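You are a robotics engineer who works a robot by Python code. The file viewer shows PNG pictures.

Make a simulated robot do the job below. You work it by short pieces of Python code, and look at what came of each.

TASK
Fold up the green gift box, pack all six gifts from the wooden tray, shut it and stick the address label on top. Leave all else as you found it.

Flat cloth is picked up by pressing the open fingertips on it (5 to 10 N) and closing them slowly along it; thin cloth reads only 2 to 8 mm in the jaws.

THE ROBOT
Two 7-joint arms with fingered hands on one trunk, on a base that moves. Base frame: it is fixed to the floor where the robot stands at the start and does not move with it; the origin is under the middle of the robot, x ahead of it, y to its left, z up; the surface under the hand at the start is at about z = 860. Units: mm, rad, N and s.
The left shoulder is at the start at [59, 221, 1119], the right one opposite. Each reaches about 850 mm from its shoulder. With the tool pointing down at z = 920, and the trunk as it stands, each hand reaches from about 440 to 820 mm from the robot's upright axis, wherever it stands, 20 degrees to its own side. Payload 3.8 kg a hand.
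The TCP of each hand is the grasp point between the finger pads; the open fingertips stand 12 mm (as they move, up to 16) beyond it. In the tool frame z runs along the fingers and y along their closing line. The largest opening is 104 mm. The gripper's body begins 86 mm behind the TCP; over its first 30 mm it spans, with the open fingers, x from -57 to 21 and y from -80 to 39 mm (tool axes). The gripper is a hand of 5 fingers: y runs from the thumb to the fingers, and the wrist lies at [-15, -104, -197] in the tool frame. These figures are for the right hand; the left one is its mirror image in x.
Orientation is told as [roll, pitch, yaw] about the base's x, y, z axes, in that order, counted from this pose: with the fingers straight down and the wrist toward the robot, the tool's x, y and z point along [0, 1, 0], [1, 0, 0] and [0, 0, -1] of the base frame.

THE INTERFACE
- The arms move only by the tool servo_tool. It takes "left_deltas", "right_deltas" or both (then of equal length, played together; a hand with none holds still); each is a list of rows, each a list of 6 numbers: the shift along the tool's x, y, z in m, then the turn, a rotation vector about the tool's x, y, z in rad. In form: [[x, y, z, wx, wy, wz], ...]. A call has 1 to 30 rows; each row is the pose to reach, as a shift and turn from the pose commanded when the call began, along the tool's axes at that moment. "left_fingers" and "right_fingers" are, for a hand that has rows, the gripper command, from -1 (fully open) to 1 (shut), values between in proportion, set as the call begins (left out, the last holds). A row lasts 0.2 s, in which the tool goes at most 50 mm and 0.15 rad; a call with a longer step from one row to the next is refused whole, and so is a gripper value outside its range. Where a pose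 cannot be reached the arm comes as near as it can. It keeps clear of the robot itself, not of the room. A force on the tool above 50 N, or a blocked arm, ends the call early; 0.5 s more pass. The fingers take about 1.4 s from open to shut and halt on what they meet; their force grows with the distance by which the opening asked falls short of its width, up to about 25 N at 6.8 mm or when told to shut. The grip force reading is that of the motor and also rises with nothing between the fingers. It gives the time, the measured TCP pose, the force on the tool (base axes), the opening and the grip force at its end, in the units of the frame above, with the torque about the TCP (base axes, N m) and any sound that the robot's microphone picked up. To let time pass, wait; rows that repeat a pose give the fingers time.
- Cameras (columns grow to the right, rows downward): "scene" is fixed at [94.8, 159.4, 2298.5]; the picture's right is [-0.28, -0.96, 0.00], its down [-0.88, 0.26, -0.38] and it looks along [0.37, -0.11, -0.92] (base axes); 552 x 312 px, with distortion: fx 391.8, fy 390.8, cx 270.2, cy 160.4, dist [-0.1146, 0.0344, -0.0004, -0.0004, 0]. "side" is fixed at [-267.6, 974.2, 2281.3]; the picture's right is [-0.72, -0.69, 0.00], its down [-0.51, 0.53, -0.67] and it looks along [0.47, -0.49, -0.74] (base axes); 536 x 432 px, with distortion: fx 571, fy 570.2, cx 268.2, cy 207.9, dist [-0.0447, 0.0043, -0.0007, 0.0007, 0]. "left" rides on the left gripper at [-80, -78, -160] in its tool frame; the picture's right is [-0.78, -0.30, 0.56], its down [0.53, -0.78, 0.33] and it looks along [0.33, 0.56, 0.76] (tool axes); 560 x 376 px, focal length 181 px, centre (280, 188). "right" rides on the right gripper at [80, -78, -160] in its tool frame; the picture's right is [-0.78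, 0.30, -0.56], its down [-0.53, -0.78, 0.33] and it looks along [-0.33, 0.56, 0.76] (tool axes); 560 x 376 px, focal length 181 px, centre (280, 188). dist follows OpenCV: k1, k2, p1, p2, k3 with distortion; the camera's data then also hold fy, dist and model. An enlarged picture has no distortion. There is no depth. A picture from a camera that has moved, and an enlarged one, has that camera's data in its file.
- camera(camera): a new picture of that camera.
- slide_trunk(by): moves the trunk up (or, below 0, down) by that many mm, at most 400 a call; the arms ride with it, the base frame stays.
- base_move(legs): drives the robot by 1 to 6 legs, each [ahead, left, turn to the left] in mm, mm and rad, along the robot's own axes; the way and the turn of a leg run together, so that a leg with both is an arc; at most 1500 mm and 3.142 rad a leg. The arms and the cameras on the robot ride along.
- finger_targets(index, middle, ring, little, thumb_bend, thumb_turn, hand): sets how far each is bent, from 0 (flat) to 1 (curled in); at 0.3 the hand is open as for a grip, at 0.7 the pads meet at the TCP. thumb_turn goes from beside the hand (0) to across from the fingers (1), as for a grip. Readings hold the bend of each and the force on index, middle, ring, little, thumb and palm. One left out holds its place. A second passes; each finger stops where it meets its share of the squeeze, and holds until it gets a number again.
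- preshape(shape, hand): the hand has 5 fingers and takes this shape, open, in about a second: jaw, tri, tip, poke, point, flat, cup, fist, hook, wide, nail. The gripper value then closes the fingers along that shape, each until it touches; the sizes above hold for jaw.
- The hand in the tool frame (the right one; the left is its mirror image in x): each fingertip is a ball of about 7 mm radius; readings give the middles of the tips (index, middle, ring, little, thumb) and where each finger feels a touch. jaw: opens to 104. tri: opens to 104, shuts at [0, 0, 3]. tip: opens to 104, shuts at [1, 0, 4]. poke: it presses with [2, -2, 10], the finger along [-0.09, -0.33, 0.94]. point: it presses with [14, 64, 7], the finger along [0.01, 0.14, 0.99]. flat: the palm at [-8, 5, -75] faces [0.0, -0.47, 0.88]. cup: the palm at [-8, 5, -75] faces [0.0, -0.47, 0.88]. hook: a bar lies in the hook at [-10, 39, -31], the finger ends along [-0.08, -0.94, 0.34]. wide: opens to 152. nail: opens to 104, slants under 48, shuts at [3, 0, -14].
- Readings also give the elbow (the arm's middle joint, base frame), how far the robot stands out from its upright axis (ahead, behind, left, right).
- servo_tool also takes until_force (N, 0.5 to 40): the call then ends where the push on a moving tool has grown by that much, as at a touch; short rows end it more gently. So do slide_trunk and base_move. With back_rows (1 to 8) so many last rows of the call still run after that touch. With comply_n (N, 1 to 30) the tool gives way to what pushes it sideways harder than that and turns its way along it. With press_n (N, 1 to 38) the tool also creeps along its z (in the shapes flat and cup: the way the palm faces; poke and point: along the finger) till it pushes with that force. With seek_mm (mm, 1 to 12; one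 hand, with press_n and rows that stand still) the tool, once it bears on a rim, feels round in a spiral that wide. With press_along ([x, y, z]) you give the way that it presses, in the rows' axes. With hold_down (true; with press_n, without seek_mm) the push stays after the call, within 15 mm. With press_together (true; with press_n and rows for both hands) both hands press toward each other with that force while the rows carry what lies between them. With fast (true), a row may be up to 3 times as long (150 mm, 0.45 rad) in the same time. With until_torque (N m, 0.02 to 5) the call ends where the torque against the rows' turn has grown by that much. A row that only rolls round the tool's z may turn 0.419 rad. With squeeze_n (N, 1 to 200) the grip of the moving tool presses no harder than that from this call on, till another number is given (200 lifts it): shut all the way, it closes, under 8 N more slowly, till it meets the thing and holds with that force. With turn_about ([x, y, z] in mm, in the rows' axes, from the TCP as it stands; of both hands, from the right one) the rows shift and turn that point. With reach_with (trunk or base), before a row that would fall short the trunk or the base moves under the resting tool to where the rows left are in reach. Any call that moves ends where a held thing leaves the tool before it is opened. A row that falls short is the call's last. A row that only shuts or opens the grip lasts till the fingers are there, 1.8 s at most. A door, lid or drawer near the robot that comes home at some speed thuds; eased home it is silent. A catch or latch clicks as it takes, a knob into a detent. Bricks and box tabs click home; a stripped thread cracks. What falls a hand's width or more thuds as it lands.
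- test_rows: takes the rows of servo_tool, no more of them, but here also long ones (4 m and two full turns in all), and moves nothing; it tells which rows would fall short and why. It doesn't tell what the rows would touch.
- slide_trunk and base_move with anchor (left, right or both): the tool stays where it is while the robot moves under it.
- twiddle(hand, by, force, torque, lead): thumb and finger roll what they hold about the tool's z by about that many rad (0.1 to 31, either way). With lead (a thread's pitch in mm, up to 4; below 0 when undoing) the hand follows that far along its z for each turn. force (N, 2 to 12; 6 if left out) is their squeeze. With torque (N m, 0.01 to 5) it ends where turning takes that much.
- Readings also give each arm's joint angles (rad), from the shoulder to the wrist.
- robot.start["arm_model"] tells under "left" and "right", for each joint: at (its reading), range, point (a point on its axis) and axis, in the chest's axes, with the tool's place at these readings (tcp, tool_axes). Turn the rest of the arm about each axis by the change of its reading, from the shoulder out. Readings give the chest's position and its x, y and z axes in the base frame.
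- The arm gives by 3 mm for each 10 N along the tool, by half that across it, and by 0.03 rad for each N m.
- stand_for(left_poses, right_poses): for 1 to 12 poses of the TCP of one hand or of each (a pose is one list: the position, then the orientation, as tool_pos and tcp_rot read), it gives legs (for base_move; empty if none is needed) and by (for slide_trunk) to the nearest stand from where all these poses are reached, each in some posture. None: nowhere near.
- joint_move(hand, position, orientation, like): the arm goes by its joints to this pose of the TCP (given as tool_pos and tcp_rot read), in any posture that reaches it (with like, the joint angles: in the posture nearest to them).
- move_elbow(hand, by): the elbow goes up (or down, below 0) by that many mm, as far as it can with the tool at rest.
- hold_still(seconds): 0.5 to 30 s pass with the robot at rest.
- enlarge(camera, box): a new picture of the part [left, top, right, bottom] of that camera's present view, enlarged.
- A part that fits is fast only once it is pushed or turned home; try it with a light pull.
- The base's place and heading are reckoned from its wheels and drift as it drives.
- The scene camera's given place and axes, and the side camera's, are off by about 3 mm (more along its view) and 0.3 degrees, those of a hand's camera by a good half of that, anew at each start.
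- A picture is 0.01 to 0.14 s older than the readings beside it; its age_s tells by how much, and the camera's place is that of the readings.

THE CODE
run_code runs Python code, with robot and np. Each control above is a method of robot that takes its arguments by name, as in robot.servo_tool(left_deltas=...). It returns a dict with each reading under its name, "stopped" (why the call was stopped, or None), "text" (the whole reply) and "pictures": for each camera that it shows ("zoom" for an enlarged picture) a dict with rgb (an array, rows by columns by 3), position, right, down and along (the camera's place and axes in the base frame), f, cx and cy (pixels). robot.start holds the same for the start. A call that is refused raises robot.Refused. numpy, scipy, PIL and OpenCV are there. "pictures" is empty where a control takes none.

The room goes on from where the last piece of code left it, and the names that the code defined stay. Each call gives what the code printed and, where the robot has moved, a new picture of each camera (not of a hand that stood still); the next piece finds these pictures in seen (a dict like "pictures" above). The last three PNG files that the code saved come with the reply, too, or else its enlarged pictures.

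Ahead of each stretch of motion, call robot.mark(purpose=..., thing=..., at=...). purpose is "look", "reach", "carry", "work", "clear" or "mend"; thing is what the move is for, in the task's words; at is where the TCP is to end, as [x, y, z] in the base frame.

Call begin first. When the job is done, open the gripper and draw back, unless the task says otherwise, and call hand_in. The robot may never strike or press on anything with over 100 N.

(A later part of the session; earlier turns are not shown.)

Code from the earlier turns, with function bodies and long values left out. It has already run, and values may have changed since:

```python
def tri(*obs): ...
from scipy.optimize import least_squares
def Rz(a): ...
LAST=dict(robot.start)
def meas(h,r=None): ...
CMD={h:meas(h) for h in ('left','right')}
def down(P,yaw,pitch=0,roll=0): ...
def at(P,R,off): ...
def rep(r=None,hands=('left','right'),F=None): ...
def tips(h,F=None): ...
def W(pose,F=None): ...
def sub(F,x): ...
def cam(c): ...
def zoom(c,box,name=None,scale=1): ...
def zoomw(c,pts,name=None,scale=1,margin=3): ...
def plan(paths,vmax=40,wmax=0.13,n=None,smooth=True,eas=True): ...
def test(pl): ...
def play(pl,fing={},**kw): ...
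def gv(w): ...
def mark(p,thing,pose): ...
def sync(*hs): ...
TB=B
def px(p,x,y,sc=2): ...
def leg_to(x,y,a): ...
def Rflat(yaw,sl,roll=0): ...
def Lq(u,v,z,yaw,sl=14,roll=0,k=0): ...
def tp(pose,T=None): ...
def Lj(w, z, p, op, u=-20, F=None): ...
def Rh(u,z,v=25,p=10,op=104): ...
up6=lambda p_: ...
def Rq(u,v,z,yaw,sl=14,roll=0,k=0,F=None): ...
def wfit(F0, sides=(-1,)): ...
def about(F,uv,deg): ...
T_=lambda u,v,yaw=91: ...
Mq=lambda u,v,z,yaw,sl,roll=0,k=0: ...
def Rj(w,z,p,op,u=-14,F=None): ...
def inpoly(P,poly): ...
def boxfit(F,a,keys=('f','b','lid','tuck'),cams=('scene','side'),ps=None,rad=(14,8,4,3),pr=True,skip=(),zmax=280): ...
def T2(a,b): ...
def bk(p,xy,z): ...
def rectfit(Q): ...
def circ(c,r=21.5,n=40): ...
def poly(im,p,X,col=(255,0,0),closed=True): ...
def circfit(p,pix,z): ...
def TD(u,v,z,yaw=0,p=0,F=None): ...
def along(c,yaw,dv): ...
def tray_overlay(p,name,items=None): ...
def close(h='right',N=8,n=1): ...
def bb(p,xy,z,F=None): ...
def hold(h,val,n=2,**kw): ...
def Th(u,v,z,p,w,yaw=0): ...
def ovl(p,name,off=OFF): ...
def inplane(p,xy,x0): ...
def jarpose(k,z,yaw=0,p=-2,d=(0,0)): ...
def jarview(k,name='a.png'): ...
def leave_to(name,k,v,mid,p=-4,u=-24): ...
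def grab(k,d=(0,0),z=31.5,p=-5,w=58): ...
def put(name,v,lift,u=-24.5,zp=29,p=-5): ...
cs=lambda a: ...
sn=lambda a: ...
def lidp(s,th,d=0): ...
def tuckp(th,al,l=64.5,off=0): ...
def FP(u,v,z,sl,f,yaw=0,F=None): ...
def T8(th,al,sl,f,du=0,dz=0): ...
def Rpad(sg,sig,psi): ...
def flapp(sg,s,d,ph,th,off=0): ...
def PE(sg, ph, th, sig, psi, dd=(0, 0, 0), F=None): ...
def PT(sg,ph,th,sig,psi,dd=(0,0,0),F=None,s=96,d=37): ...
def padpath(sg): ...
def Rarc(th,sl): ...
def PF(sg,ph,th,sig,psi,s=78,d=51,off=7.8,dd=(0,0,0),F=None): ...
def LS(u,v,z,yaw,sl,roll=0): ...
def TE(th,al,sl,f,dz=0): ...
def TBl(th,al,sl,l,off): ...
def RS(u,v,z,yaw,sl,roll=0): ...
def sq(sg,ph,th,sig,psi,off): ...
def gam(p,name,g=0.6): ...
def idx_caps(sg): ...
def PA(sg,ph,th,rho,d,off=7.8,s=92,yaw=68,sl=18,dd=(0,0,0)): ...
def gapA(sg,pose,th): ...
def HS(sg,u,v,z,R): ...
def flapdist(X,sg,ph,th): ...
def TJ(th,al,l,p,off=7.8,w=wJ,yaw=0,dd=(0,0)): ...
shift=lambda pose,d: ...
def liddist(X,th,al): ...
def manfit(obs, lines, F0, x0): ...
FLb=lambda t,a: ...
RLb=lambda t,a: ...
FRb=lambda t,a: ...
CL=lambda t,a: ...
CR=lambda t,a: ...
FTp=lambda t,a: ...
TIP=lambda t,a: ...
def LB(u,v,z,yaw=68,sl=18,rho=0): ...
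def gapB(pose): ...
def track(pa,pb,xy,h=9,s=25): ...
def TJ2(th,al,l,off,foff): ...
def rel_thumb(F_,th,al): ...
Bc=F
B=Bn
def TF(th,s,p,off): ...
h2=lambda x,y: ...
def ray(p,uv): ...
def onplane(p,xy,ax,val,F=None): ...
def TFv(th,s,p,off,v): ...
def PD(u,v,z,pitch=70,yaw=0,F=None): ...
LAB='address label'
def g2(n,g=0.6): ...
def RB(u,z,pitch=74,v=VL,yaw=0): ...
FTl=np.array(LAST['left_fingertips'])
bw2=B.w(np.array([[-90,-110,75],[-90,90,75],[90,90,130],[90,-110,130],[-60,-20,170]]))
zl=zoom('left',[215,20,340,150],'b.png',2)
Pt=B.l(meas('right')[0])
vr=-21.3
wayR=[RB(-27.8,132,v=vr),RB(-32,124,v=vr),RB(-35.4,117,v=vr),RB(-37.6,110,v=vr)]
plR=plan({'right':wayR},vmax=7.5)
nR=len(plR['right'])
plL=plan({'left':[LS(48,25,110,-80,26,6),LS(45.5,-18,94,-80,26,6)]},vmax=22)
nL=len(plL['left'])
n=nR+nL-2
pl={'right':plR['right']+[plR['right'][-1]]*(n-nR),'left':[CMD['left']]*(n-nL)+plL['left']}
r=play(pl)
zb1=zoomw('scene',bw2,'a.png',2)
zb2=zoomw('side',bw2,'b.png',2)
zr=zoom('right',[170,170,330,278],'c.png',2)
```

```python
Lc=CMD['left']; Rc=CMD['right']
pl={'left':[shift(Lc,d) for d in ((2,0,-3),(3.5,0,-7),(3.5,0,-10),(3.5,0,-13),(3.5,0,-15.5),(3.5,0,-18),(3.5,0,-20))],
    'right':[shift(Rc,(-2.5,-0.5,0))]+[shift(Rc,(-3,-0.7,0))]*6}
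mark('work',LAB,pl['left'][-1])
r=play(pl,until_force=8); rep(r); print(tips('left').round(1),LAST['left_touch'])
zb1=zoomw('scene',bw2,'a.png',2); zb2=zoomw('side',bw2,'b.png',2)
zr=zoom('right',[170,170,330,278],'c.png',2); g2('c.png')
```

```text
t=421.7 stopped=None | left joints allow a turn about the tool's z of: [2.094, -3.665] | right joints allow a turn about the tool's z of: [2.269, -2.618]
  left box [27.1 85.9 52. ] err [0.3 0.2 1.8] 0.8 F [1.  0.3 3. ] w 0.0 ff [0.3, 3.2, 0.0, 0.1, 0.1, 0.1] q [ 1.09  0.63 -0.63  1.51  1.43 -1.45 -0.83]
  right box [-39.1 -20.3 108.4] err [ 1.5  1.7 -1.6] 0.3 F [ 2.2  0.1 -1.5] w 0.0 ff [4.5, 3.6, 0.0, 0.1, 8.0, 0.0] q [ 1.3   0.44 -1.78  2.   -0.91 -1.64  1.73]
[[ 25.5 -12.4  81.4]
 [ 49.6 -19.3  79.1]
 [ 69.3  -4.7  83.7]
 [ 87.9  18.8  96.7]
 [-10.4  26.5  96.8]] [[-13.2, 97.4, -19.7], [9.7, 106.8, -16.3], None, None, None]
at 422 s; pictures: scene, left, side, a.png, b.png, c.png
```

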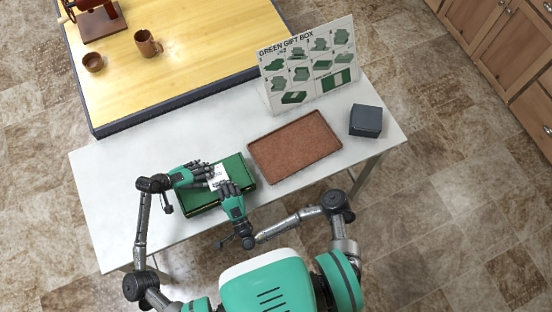

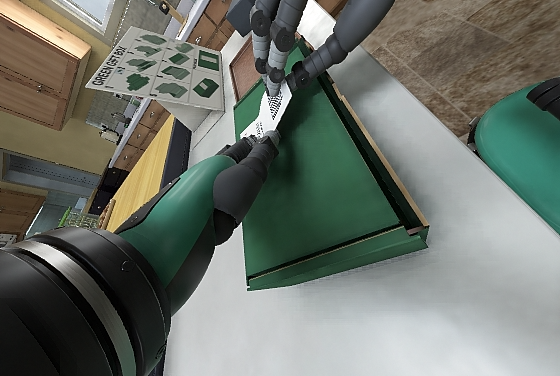

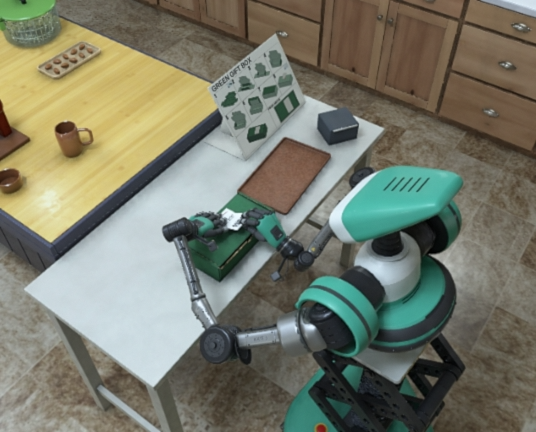

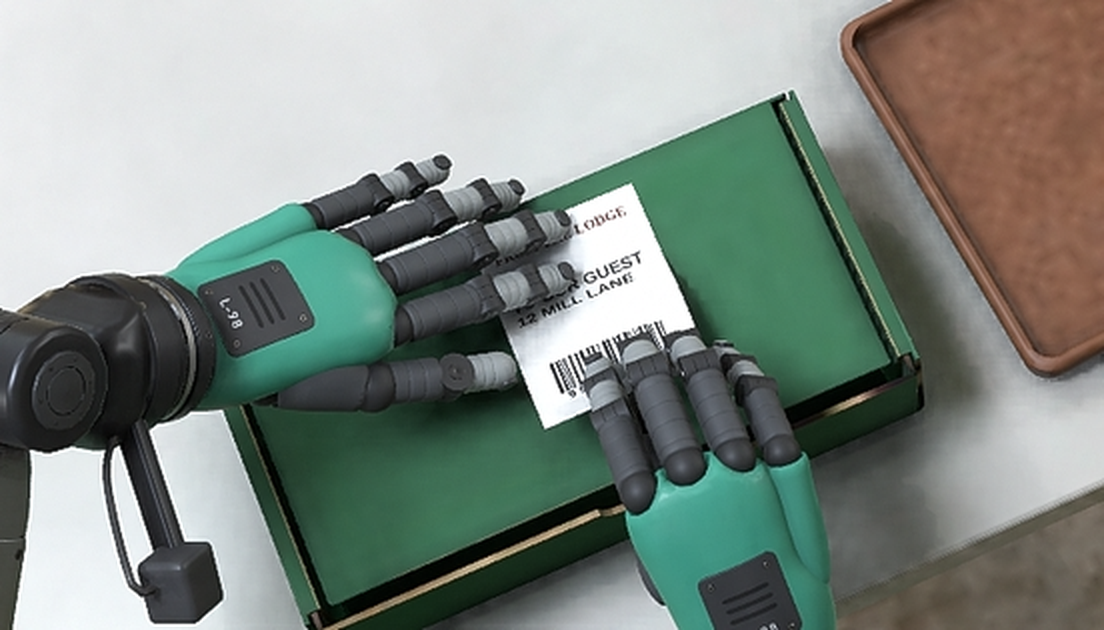

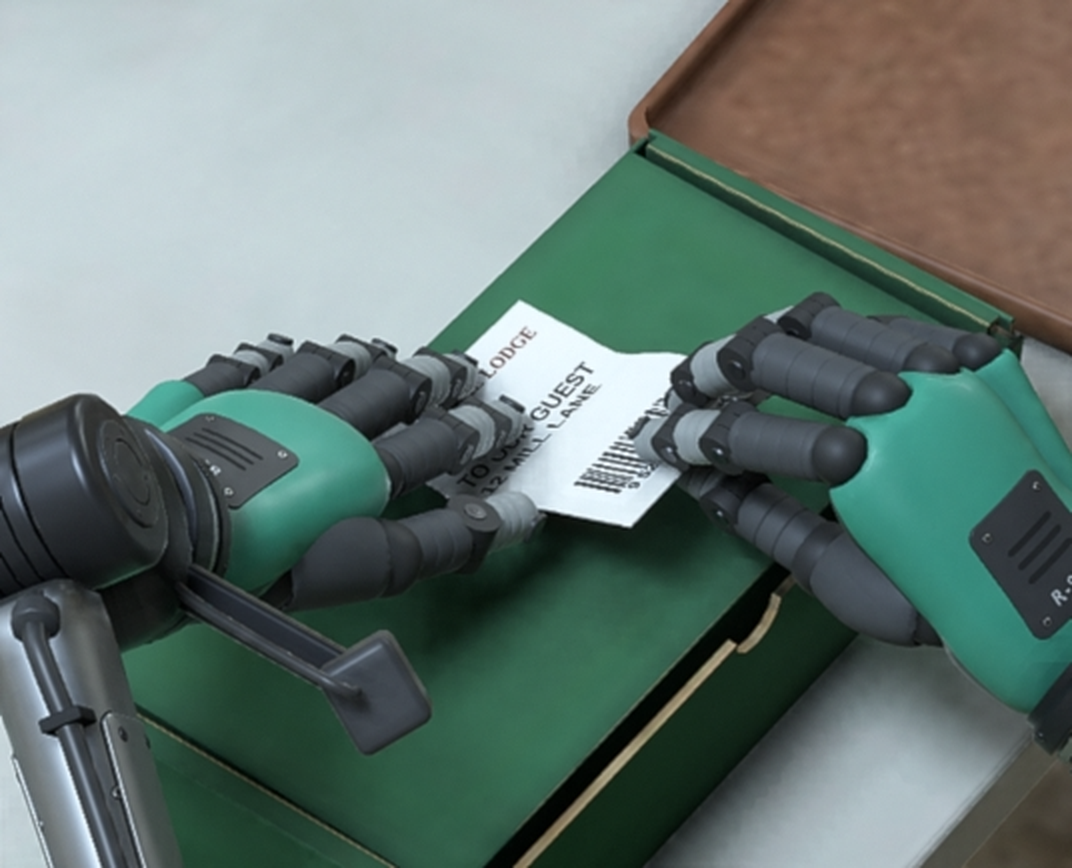

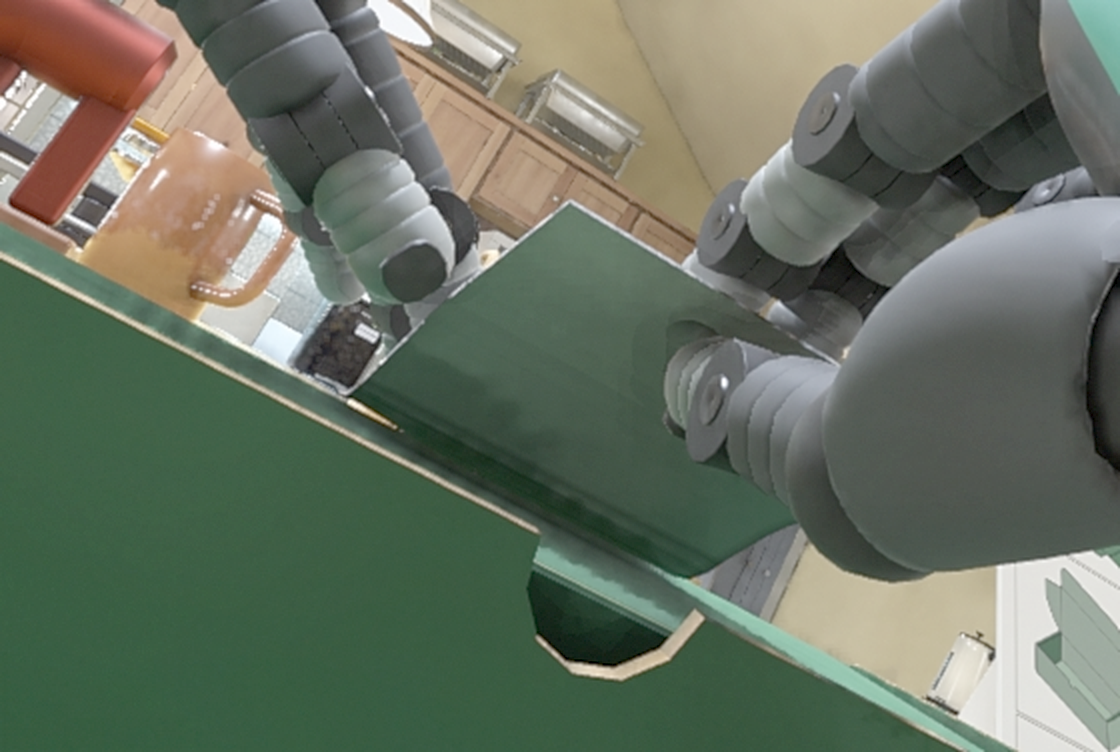

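```python
X,res=tri(px(zb1,634,183),px(zb2,520,300)); print('FR',Bc.l(X).round(1),res)
Lc=CMD['left']; Rc=CMD['right']
stop=PD(-101,-88,54,60,0,B)
plR=plan({'right':[shift(Rc,(-30,0,1)),PD(-96,-45,98,69,0,B),PD(-106,-80,66,62,0,B),stop]},vmax=22)
rowsR=[Rc,Rc,shift(Rc,(-2,0,1))]+plR['right']
pl={'right':rowsR,'left':[shift(Lc,(0,0,-2.5))]+[shift(Lc,(0,0,-5))]*(len(rowsR)-1)}
print(len(rowsR),test(pl))
tipsO=np.array([[6,14.5,4],[-11,14.5,4],[0,-14.5,3],[0,-24,-17],[0,-47,-50]])
for P,R in rowsR: print(B.l(P+tipsO@R.T).round(0).tolist())
```

```text
FR [ 57.3 -59.8  73. ] [0.3 0.3]
11 True
[[-33.0, -16.0, 123.0], [-33.0, -33.0, 123.0], [-42.0, -22.0, 95.0], [-64.0, -22.0, 92.0], [-102.0, -22.0, 79.0]]
[[-33.0, -16.0, 123.0], [-33.0, -33.0, 123.0], [-42.0, -22.0, 95.0], [-64.0, -22.0, 92.0], [-102.0, -22.0, 79.0]]
[[-35.0, -16.0, 124.0], [-35.0, -33.0, 124.0], [-44.0, -22.0, 96.0], [-66.0, -22.0, 93.0], [-104.0, -22.0, 80.0]]
[[-43.0, -15.0, 124.0], [-43.0, -32.0, 124.0], [-52.0, -21.0, 96.0], [-74.0, -21.0, 92.0], [-112.0, -21.0, 79.0]]
[[-63.0, -16.0, 124.0], [-63.0, -33.0, 124.0], [-72.0, -22.0, 96.0], [-94.0, -22.0, 93.0], [-132.0, -22.0, 80.0]]
[[-78.0, -26.0, 119.0], [-78.0, -43.0, 119.0], [-88.0, -32.0, 91.0], [-110.0, -32.0, 88.0], [-149.0, -32.0, 77.0]]
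[[-87.0, -40.0, 109.0], [-87.0, -57.0, 109.0], [-99.0, -46.0, 83.0], [-121.0, -46.0, 81.0], [-160.0, -46.0, 72.0]]
[[-92.0, -55.0, 97.0], [-92.0, -72.0, 97.0], [-105.0, -61.0, 71.0], [-127.0, -61.0, 71.0], [-166.0, -61.0, 63.0]]
[[-95.0, -69.0, 83.0], [-95.0, -86.0, 83.0], [-109.0, -75.0, 58.0], [-131.0, -75.0, 58.0], [-171.0, -75.0, 53.0]]
[[-94.0, -78.0, 71.0], [-94.0, -95.0, 71.0], [-109.0, -84.0, 46.0], [-131.0, -84.0, 47.0], [-171.0, -84.0, 43.0]]
[[-90.0, -82.0, 65.0], [-90.0, -99.0, 65.0], [-106.0, -88.0, 40.0], [-128.0, -88.0, 42.0], [-168.0, -88.0, 38.0]]
at 422 s; pictures: scene, side
```

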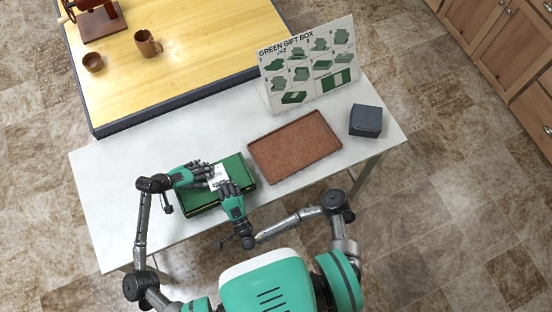

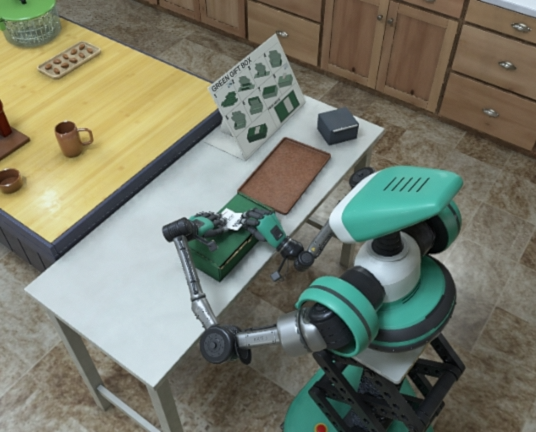

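```python
p1={h:v[:6] for h,v in pl.items()}; p2={h:v[6:] for h,v in pl.items()}
mark('clear',LAB,p1['right'][-1])
r=play(p1,{'right':gv(14)}); rep(r); print(tips('left').round(1),tips('right').round(1))
zb1=zoomw('scene',bw2,'a.png',2); zb2=zoomw('side',bw2,'b.png',2)
zl=zoom('left',[215,60,340,170],'c.png',2)
```

```text
t=424.2 stopped=None | left joints allow a turn about the tool's z of: [2.094, -3.665] | right joints allow a turn about the tool's z of: [1.92, -2.618]
  left box [25.7 84.1 50.1] err [-1.  -1.6  4.9] 1.6 F [-2.5 -0.8  6.9] w 96.1 ff [0.5, 6.5, 0.0, 0.1, 0.0, 0.0] q [ 1.08  0.63 -0.63  1.5   1.44 -1.44 -0.85]
  right box [-85.6 -30.  104.1] err [ 1.1  1.9 -1.9] 0.2 F [-0.7  0.8 -0.4] w 13.7 ff [0.0, 0.0, 0.0, 0.0, 0.7, 0.0] q [ 1.27  0.49 -1.83  2.15 -0.94 -1.73  1.67]
[[ 23.9 -11.1  78.6]
 [ 45.6 -20.2  78.2]
 [ 66.7  -6.6  83.1]
 [ 85.4  16.8  96. ]
 [-12.8  25.6  95.2]] [[-77.9 -23.5 115.7]
 [-77.3 -41.4 116.3]
 [-81.2 -57.6 118.6]
 [-92.2 -72.7 123.6]
 [-87.6 -30.   87.8]]
at 424 s; pictures: scene, right, left, side, a.png, b.png, c.png
```

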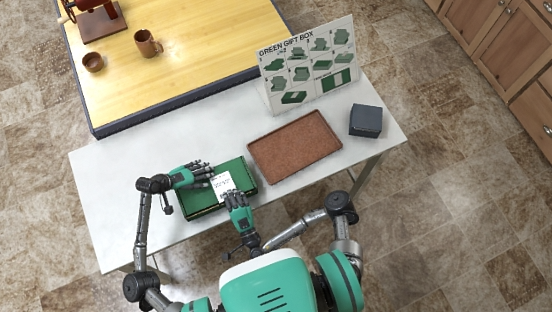

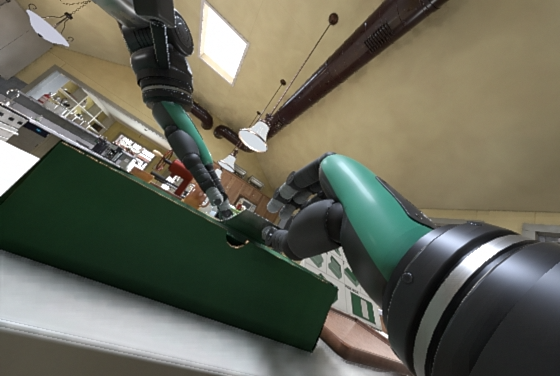

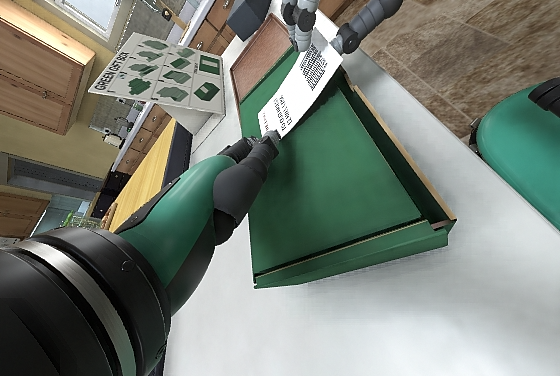

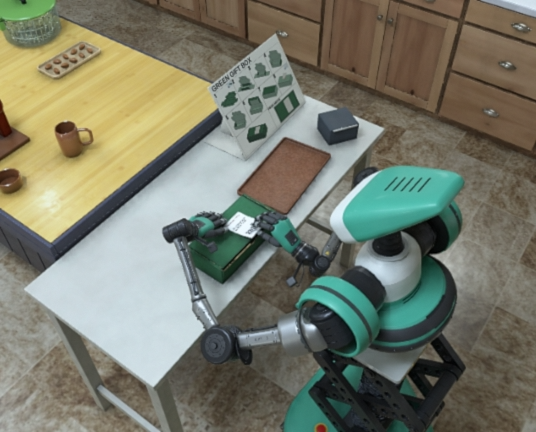

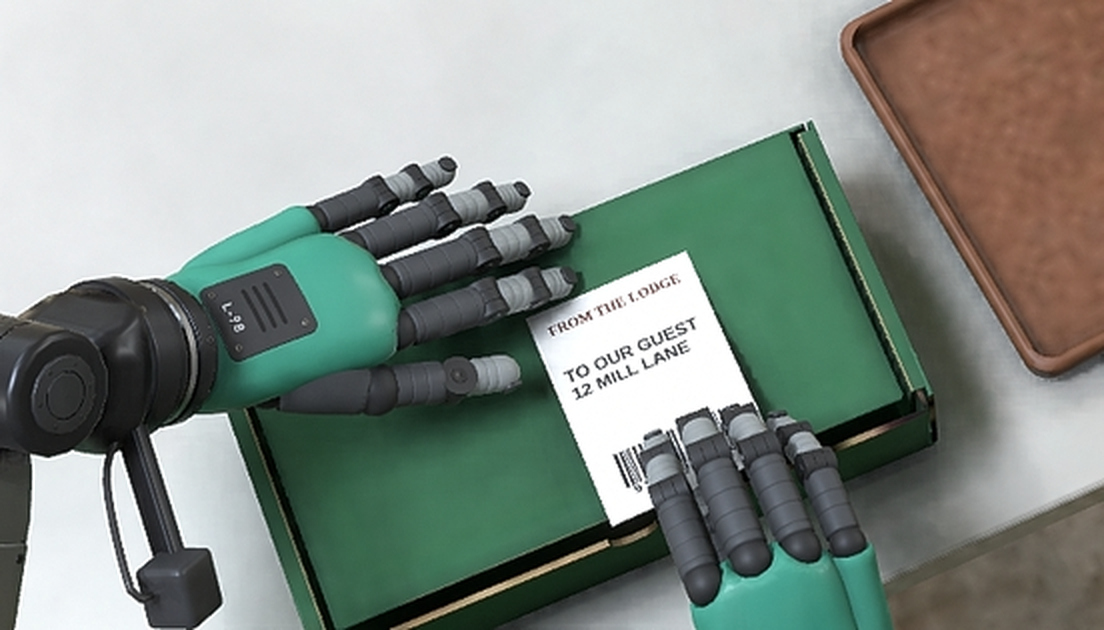

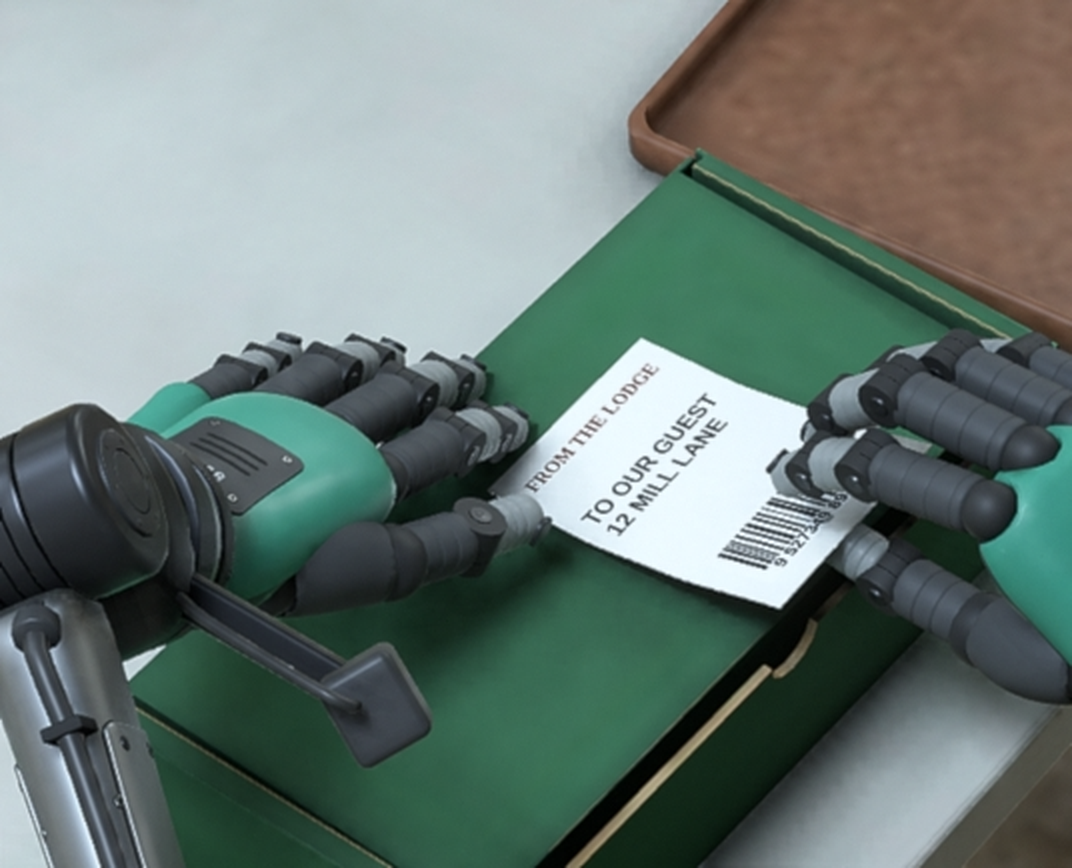

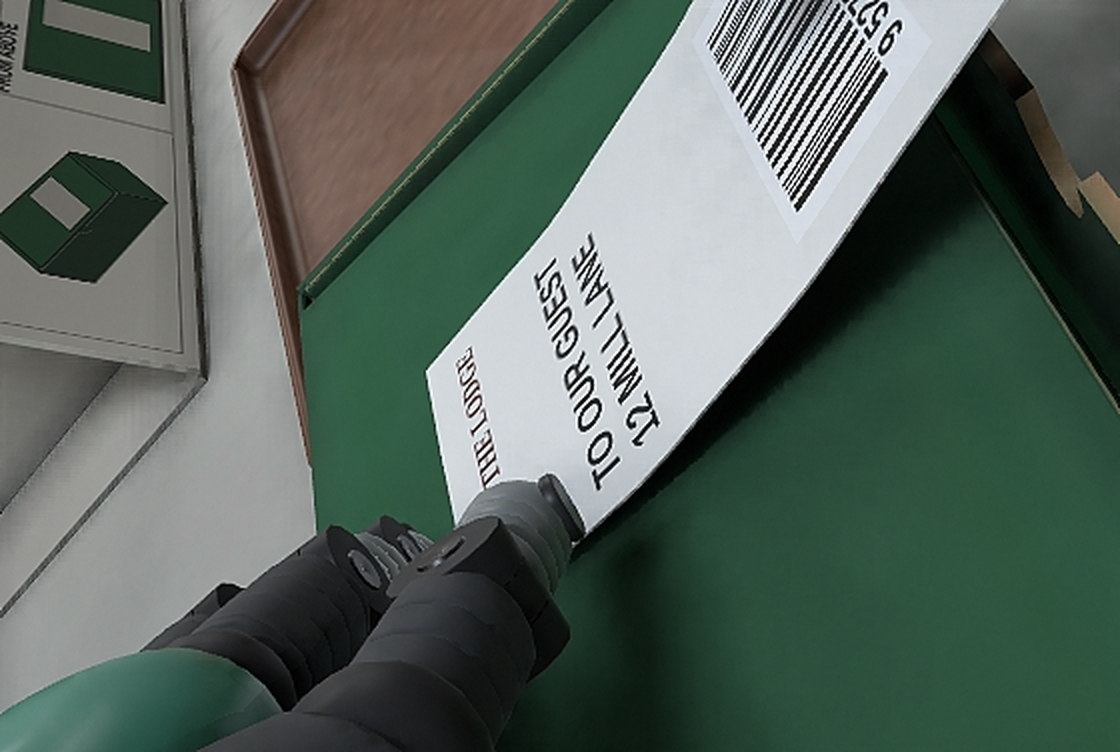

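```python
print(r['text'])
zr=zoom('right',[205,185,315,259],'a.png',2); g2('a.png',0.5)
zl2=zoom('left',[270,0,400,100],'b.png',2); g2('b.png',0.8)
for nm,a_,b_ in (('FR',(686,250),(641,338)),('FL',(526,318),(493,490)),('NL',(611,527),(779,609)),('lidRR',(793,132),(679,170)),('notchL',(606,543),(768,666))):
    X,res=tri(px(zb1,*a_),px(zb2,*b_)); print(nm,Bc.l(X).round(1),res)
bw_=B.w(np.array([[-130,-170,0],[-130,170,0],[90,170,100],[90,-170,100]]))
zb3=zoomw('scene',bw_,'c.png',2)
```

```text
t: 424.2
left_tool_pos: [630.9, 319.9, 910.1]
left_tcp_rot: [0.103, -0.057, -1.308]
left_ft_force: [-2.4, -1.2, 6.9]
left_ft_torque: [-0.66, -0.32, -0.35]
left_grip_width: 96.1
left_grip_force: 0.0
left_shape: flat
left_bend: [0.0, 0.0, 0.0, 0.0, 0.71, 0.0]
left_finger forces: [0.5, 6.5, 0.0, 0.1, 0.0, 0.0]
left_fingertips: [[-10.5, 95.8, -24.3], [9.8, 107.3, -21.1], [32.8, 96.6, -24.3], [55.5, 76.3, -36.1], [-40.5, 56.1, -46.4]]
left_touch: [[-11.9, 96.3, -17.5], [10.3, 107.1, -15.9], -, -, -]
left_joint angles: [1.082, 0.63, -0.627, 1.504, 1.436, -1.435, -0.846]
left_elbow: [306.1, 535.5, 988.7]
right_tool_pos: [537.4, 190.9, 964.1]
right_tcp_rot: [-0.011, -1.257, 0.155]
right_ft_force: [-0.8, 0.7, -0.4]
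right_ft_torque: [0.0, -0.03, 0.01]
right_grip_width: 13.7
right_grip_force: 0.1
right_shape: jaw
right_bend: [0.65, 0.64, 0.65, 0.65, 0.65, 1.0]
right_finger forces: [0.0, 0.0, 0.0, 0.0, 0.7, 0.0]
right_fingertips: [[6.5, 13.4, 3.7], [-11.4, 14.1, 4.1], [-27.7, 15.0, -0.3], [-42.8, 16.4, -12.3], [0.0, -16.1, 3.1]]
right_touch: [-, -, -, -, [0.6, -9.2, 3.6]]
right_joint angles: [1.272, 0.487, -1.834, 2.15, -0.935, -1.73, 1.669]
right_elbow: [379.2, -171.6, 989.0]
left joints allow a turn about the tool's z of: [2.094, -3.665]
right joints allow a turn about the tool's z of: [1.92, -2.618]
trunk travel left (down, up): [-200.0, 257.0]
robot x, y, heading: [64.8, 136.8, 0.064]
stands out: [651.0, 373.0, 458.0, 392.0]
chest position: [83.0, 141.3, 1125.8]
chest axes: [[0.9831, 0.0661, -0.1706], [-0.067, 0.9978, 0.0002], [0.1702, 0.0112, 0.9853]]
FR [ 17.3 -68.9  73.4] [0.1 0.1]
FL [15.4  7.2 75.3] [0.7 0.7]
NL [-95.    8.7  98.1] [0.3 0.3]
lidRR [  51.9 -134.4   70.9] [0.7 0.7]
notchL [-93.6  13.2  75.3] [0.1 0.1]
at 424 s; pictures: a.png, b.png, c.png
```

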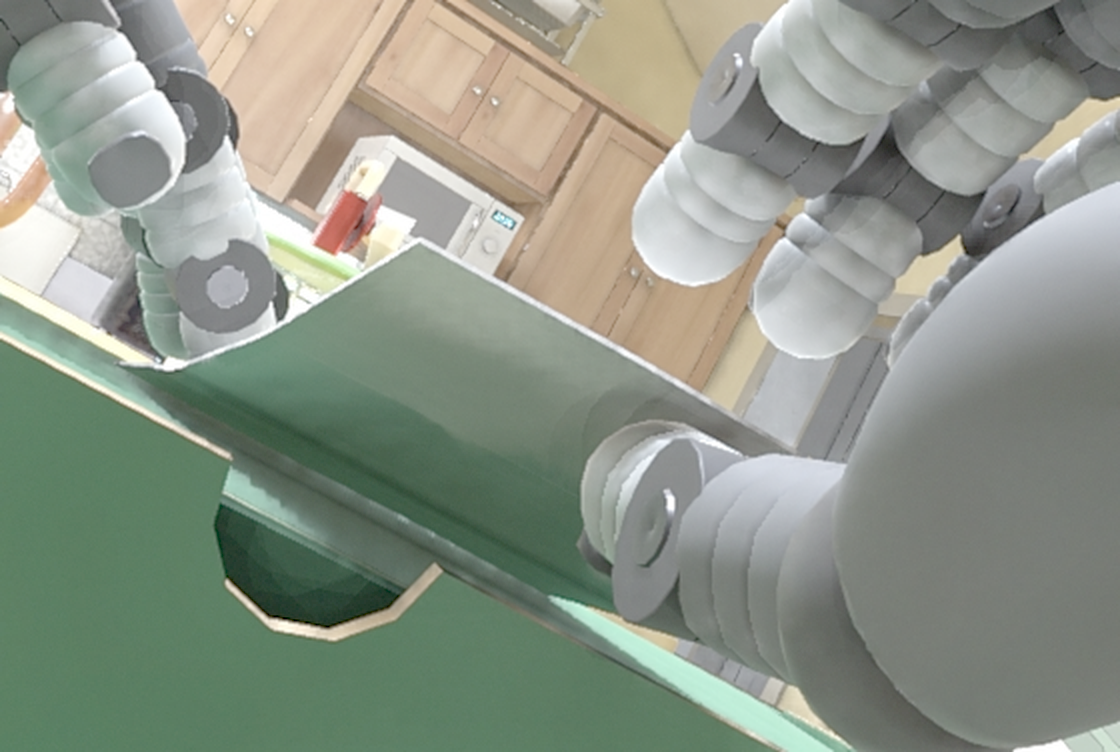

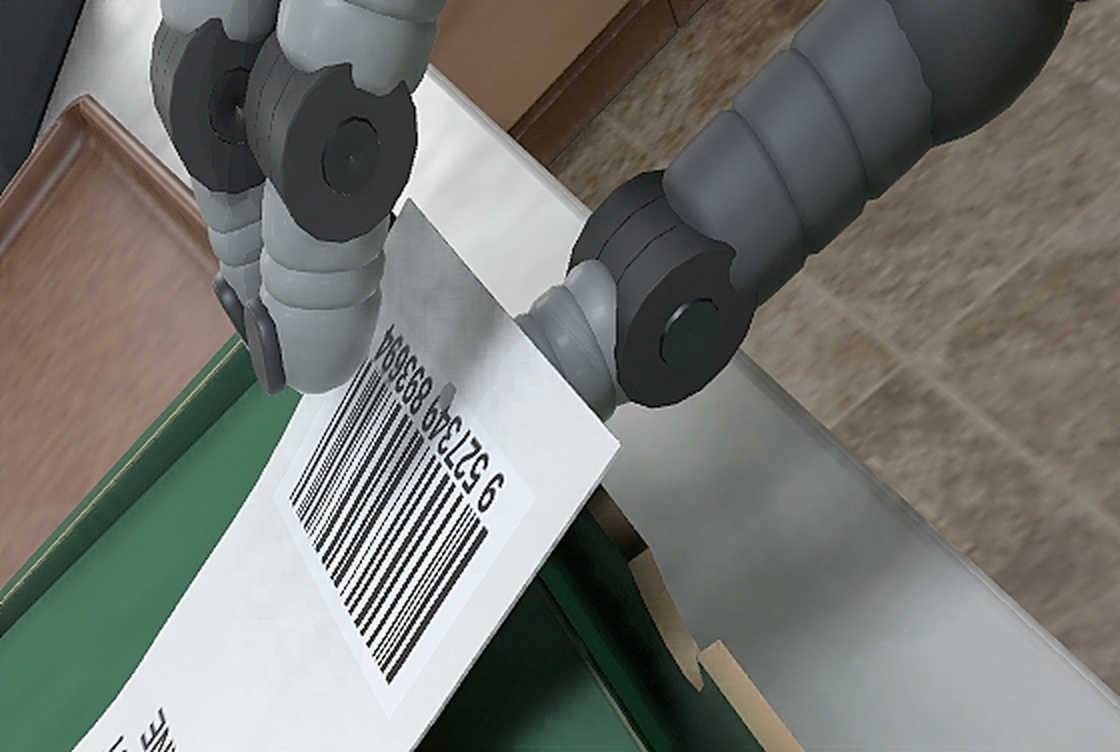

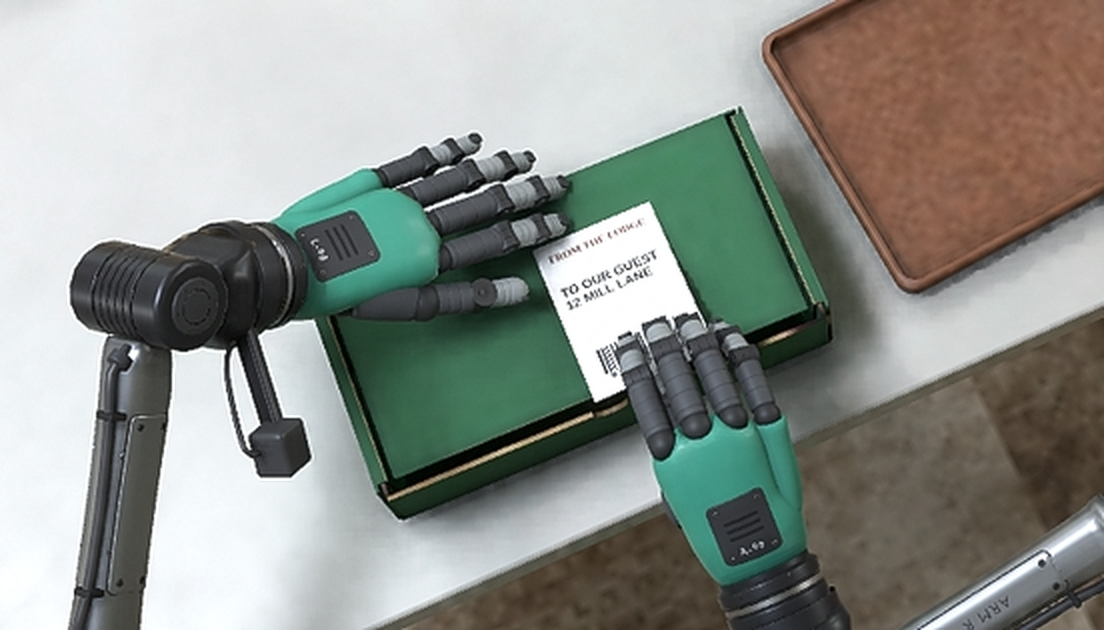

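```python
obsP=[((393,478),70.5,(-68,129.6)),((812,307),70.5,(-67.2,-132.1)),((725,115),74.5,(66.6,-131.5)),((831,342),0,(-70.4,-142.1)),((738,106),77,(67,-142.2))]
A_=np.array([o[2] for o in obsP]); Q_=np.array([bb(zb3,o[0],o[1],Bc)[:2] for o in obsP]); print(Q_)
def rigid(A_,Q_):
    f=lambda x:((A_@Rz(x[2])[:2,:2].T+x[:2])-Q_).ravel()
    s=least_squares(f,[0,0,0]); print(s.x.round(2),np.abs(s.fun).max().round(1)); return s.x
x=rigid(A_,Q_)
Bc0,B0_=Bc,B
Bc=sub(Bc0,(x[0],x[1],np.radians(x[2]))); B=sub(Bc,(1,4,0))
print(TB.l(Bc.o).round(1),np.degrees(Bc.a-TB.a).round(2))
rep(); print(tips('left').round(1),tips('right').round(1))
for nm,a_,b_ in (('FR',(686,250),(641,338)),('FL',(526,318),(493,490)),('NL',(611,527),(779,609))):
    X,res=tri(px(zb1,*a_),px(zb2,*b_)); print(nm,Bc.l(X).round(1),res)
for xy in ((618,441),(540,566),(413,750)): print(onplane(zl2,xy,1,11))
for xy in ((1003,0),(935,108),(800,290),(690,430),(590,535)): print(onplane(zl,xy,1,11))
```

```text
[[ -79.9  132.3]
 [ -85.3 -131.9]
 [  50.1 -132.8]
 [ -88.6 -140.7]
 [  51.3 -142.2]]
[-14.56   0.32  -1.05] 1.5
[  24.  -120.1    0. ] -0.57
t=424.2 stopped=None | left joints allow a turn about the tool's z of: [2.094, -3.665] | right joints allow a turn about the tool's z of: [1.92, -2.618]
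  left box [38.6 84.5 50.1] err [-1.  -1.7  4.9] 1.6 F [-2.5 -0.9  6.9] w 96.1 ff [0.5, 6.5, 0.0, 0.1, 0.0, 0.0] q [ 1.08  0.63 -0.63  1.5   1.44 -1.44 -0.85]
  right box [-70.5 -31.6 104.1] err [ 1.   1.9 -1.9] 0.2 F [-0.7  0.8 -0.4] w 13.7 ff [0.0, 0.0, 0.0, 0.0, 0.7, 0.0] q [ 1.27  0.49 -1.83  2.15 -0.94 -1.73  1.67]
[[ 38.5 -10.7  78.6]
 [ 60.4 -19.4  78.2]
 [ 81.3  -5.5  83.1]
 [ 99.6  18.3  96. ]
 [  1.2  25.3  95.2]] [[-63.  -24.9 115.7]
 [-62.1 -42.8 116.3]
 [-65.7 -59.2 118.6]
 [-76.4 -74.4 123.6]
 [-72.5 -31.7  87.8]]
FR [ 33.1 -68.6  73.4] [0.1 0.1]
FL [29.8  7.4 75.3] [0.7 0.7]
NL [-80.6   6.9  98.1] [0.3 0.3]
[-82.6  11.  103.5]
[-71.   11.   98.4]
[-49.9  11.   90.5]
[-82.   11.  102.9]
[-70.9  11.   98. ]
[-46.6  11.   90.2]
[-23.2  11.   83.6]
[-0.5 11.  79.8]
at 424 s; pictures: none, as the robot has not moved
```

```python
sync('right')
TT_=np.array([0,-16.1,3.1])
def RT(u,z,pitch,v=-21.6,yaw=0): return W(at((u,v,z),down((0,0,0),yaw,pitch)[1],TT_),B)
Lm=meas('left'); 
wayL=[LS(59,-18,90,-79,26,5),LS(50,-18,112,-79,26,1),LS(34,-18,119,-80,26,-3)]
wayR=[RT(-66,102,72,-29,0.7),RT(-48,108,69,-23,0.2),RT(-42,99,59),RT(-44.6,86.5,48)]
plL=plan({'left':wayL},vmax=14); plR=plan({'right':wayR},vmax=11,wmax=0.08)
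nL,nR=len(plL['left']),len(plR['right']); n=max(nL,nR+2)
pl={'left':plL['left']+[plL['left'][-1]]*(n-nL),'right':[CMD['right']]*(n-nR)+plR['right']}
print(nL,nR,test(pl))
FTr=np.array(LAST['right_fingertips'])
for (P,R),(Pl,Rl_) in zip(pl['right'],pl['left']):
    print('R',B.l(P+FTr@R.T).round()[[0,4]].tolist(),'| L',B.l(Pl+FTl@Rl_.T).round()[[0,1,4]].tolist())
```

```text
7 10 True
R [[-63.0, -25.0, 116.0], [-73.0, -32.0, 88.0]] | L [[39.0, -13.0, 80.0], [62.0, -17.0, 75.0], [2.0, 25.0, 96.0]]
R [[-63.0, -25.0, 116.0], [-73.0, -32.0, 88.0]] | L [[36.0, -13.0, 91.0], [60.0, -17.0, 87.0], [-1.0, 25.0, 108.0]]
R [[-62.0, -24.0, 121.0], [-71.0, -31.0, 93.0]] | L [[33.0, -14.0, 103.0], [56.0, -18.0, 98.0], [-4.0, 24.0, 120.0]]
R [[-57.0, -23.0, 129.0], [-66.0, -29.0, 102.0]] | L [[29.0, -14.0, 114.0], [53.0, -17.0, 108.0], [-8.0, 23.0, 131.0]]
R [[-48.0, -20.0, 133.0], [-58.0, -26.0, 106.0]] | L [[22.0, -14.0, 122.0], [45.0, -17.0, 115.0], [-14.0, 23.0, 140.0]]
R [[-38.0, -17.0, 135.0], [-49.0, -23.0, 108.0]] | L [[15.0, -14.0, 125.0], [38.0, -17.0, 118.0], [-21.0, 22.0, 145.0]]
R [[-31.0, -16.0, 132.0], [-44.0, -22.0, 106.0]] | L [[10.0, -14.0, 126.0], [34.0, -17.0, 119.0], [-25.0, 22.0, 147.0]]
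R [[-27.0, -15.0, 127.0], [-42.0, -22.0, 101.0]] | L [[10.0, -14.0, 126.0], [34.0, -17.0, 119.0], [-25.0, 22.0, 147.0]]
R [[-26.0, -15.0, 122.0], [-42.0, -22.0, 97.0]] | L [[10.0, -14.0, 126.0], [34.0, -17.0, 119.0], [-25.0, 22.0, 147.0]]
R [[-25.0, -15.0, 116.0], [-43.0, -22.0, 93.0]] | L [[10.0, -14.0, 126.0], [34.0, -17.0, 119.0], [-25.0, 22.0, 147.0]]
R [[-25.0, -15.0, 111.0], [-44.0, -22.0, 89.0]] | L [[10.0, -14.0, 126.0], [34.0, -17.0, 119.0], [-25.0, 22.0, 147.0]]
R [[-24.0, -15.0, 108.0], [-45.0, -22.0, 86.0]] | L [[10.0, -14.0, 126.0], [34.0, -17.0, 119.0], [-25.0, 22.0, 147.0]]
at 424 s; pictures: scene, side
```

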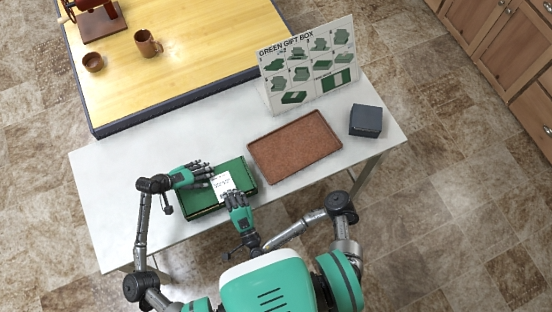

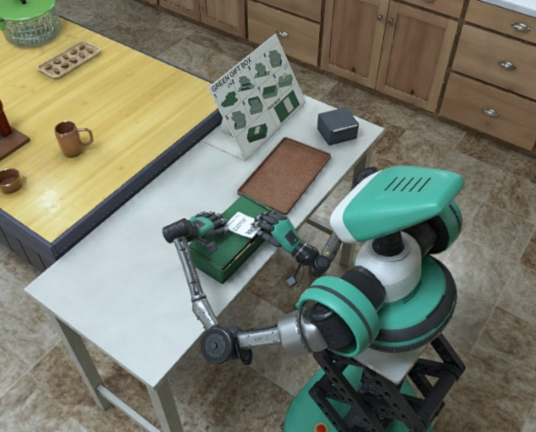

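```python
wayL=[LS(59,-18,90,-79,26,7),LS(50,-18,112,-79,26,10),LS(36,-18,121,-80,26,13)]
plL=plan({'left':wayL},vmax=14); nL=len(plL['left'])
pl['left']=plL['left']+[plL['left'][-1]]*(n-nL); assert test(pl)
mark('mend',LAB,pl['right'][-1])
r=play(pl); rep(r); print(tips('left').round(1),tips('right').round(1))
bw2=B.w(np.array([[-90,-110,75],[-90,90,75],[90,90,130],[90,-110,130],[-60,-20,170]]))
zb1=zoomw('scene',bw2,'a.png',2); zb2=zoomw('side',bw2,'b.png',2)
zr=zoom('right',[170,170,330,278],'c.png',2); g2('c.png')
```

```text
t=428.0 stopped=None | left joints allow a turn about the tool's z of: [2.269, -2.094] | right joints allow a turn about the tool's z of: [1.222, -1.92]
  left box [22.9 88.2 96.7] err [ 1.   1.1 -0.5] 0.2 F [-0.3 -0.2  0. ] w 0.2 ff [0.0, 0.0, 0.0, 0.0, 0.1, 0.1] q [ 1.12  0.68 -0.6   1.65  1.44 -1.49 -0.83]
  right box [-36.7 -21.3  99.7] err [-0.6  0.3 -0.8] 0.1 F [-0.4 -0.3 -0.1] w 15.4 ff [0.0, 0.1, 0.0, 0.0, 0.7, 0.0] q [ 1.3   0.46 -1.55  2.17 -0.35 -1.65  1.5 ]
[[ 12.6  -8.  119.9]
 [ 36.9 -16.7 120.4]
 [ 56.7  -5.6 129.1]
 [ 75.1  16.3 144.7]
 [-22.2  29.7 135.2]] [[-25.  -14.8 107.2]
 [-24.2 -32.7 107.4]
 [-26.9 -49.  111. ]
 [-34.9 -64.1 120.1]
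 [-46.2 -21.3  84. ]]
at 428 s; pictures: scene, right, left, side, a.png, b.png, c.png
```

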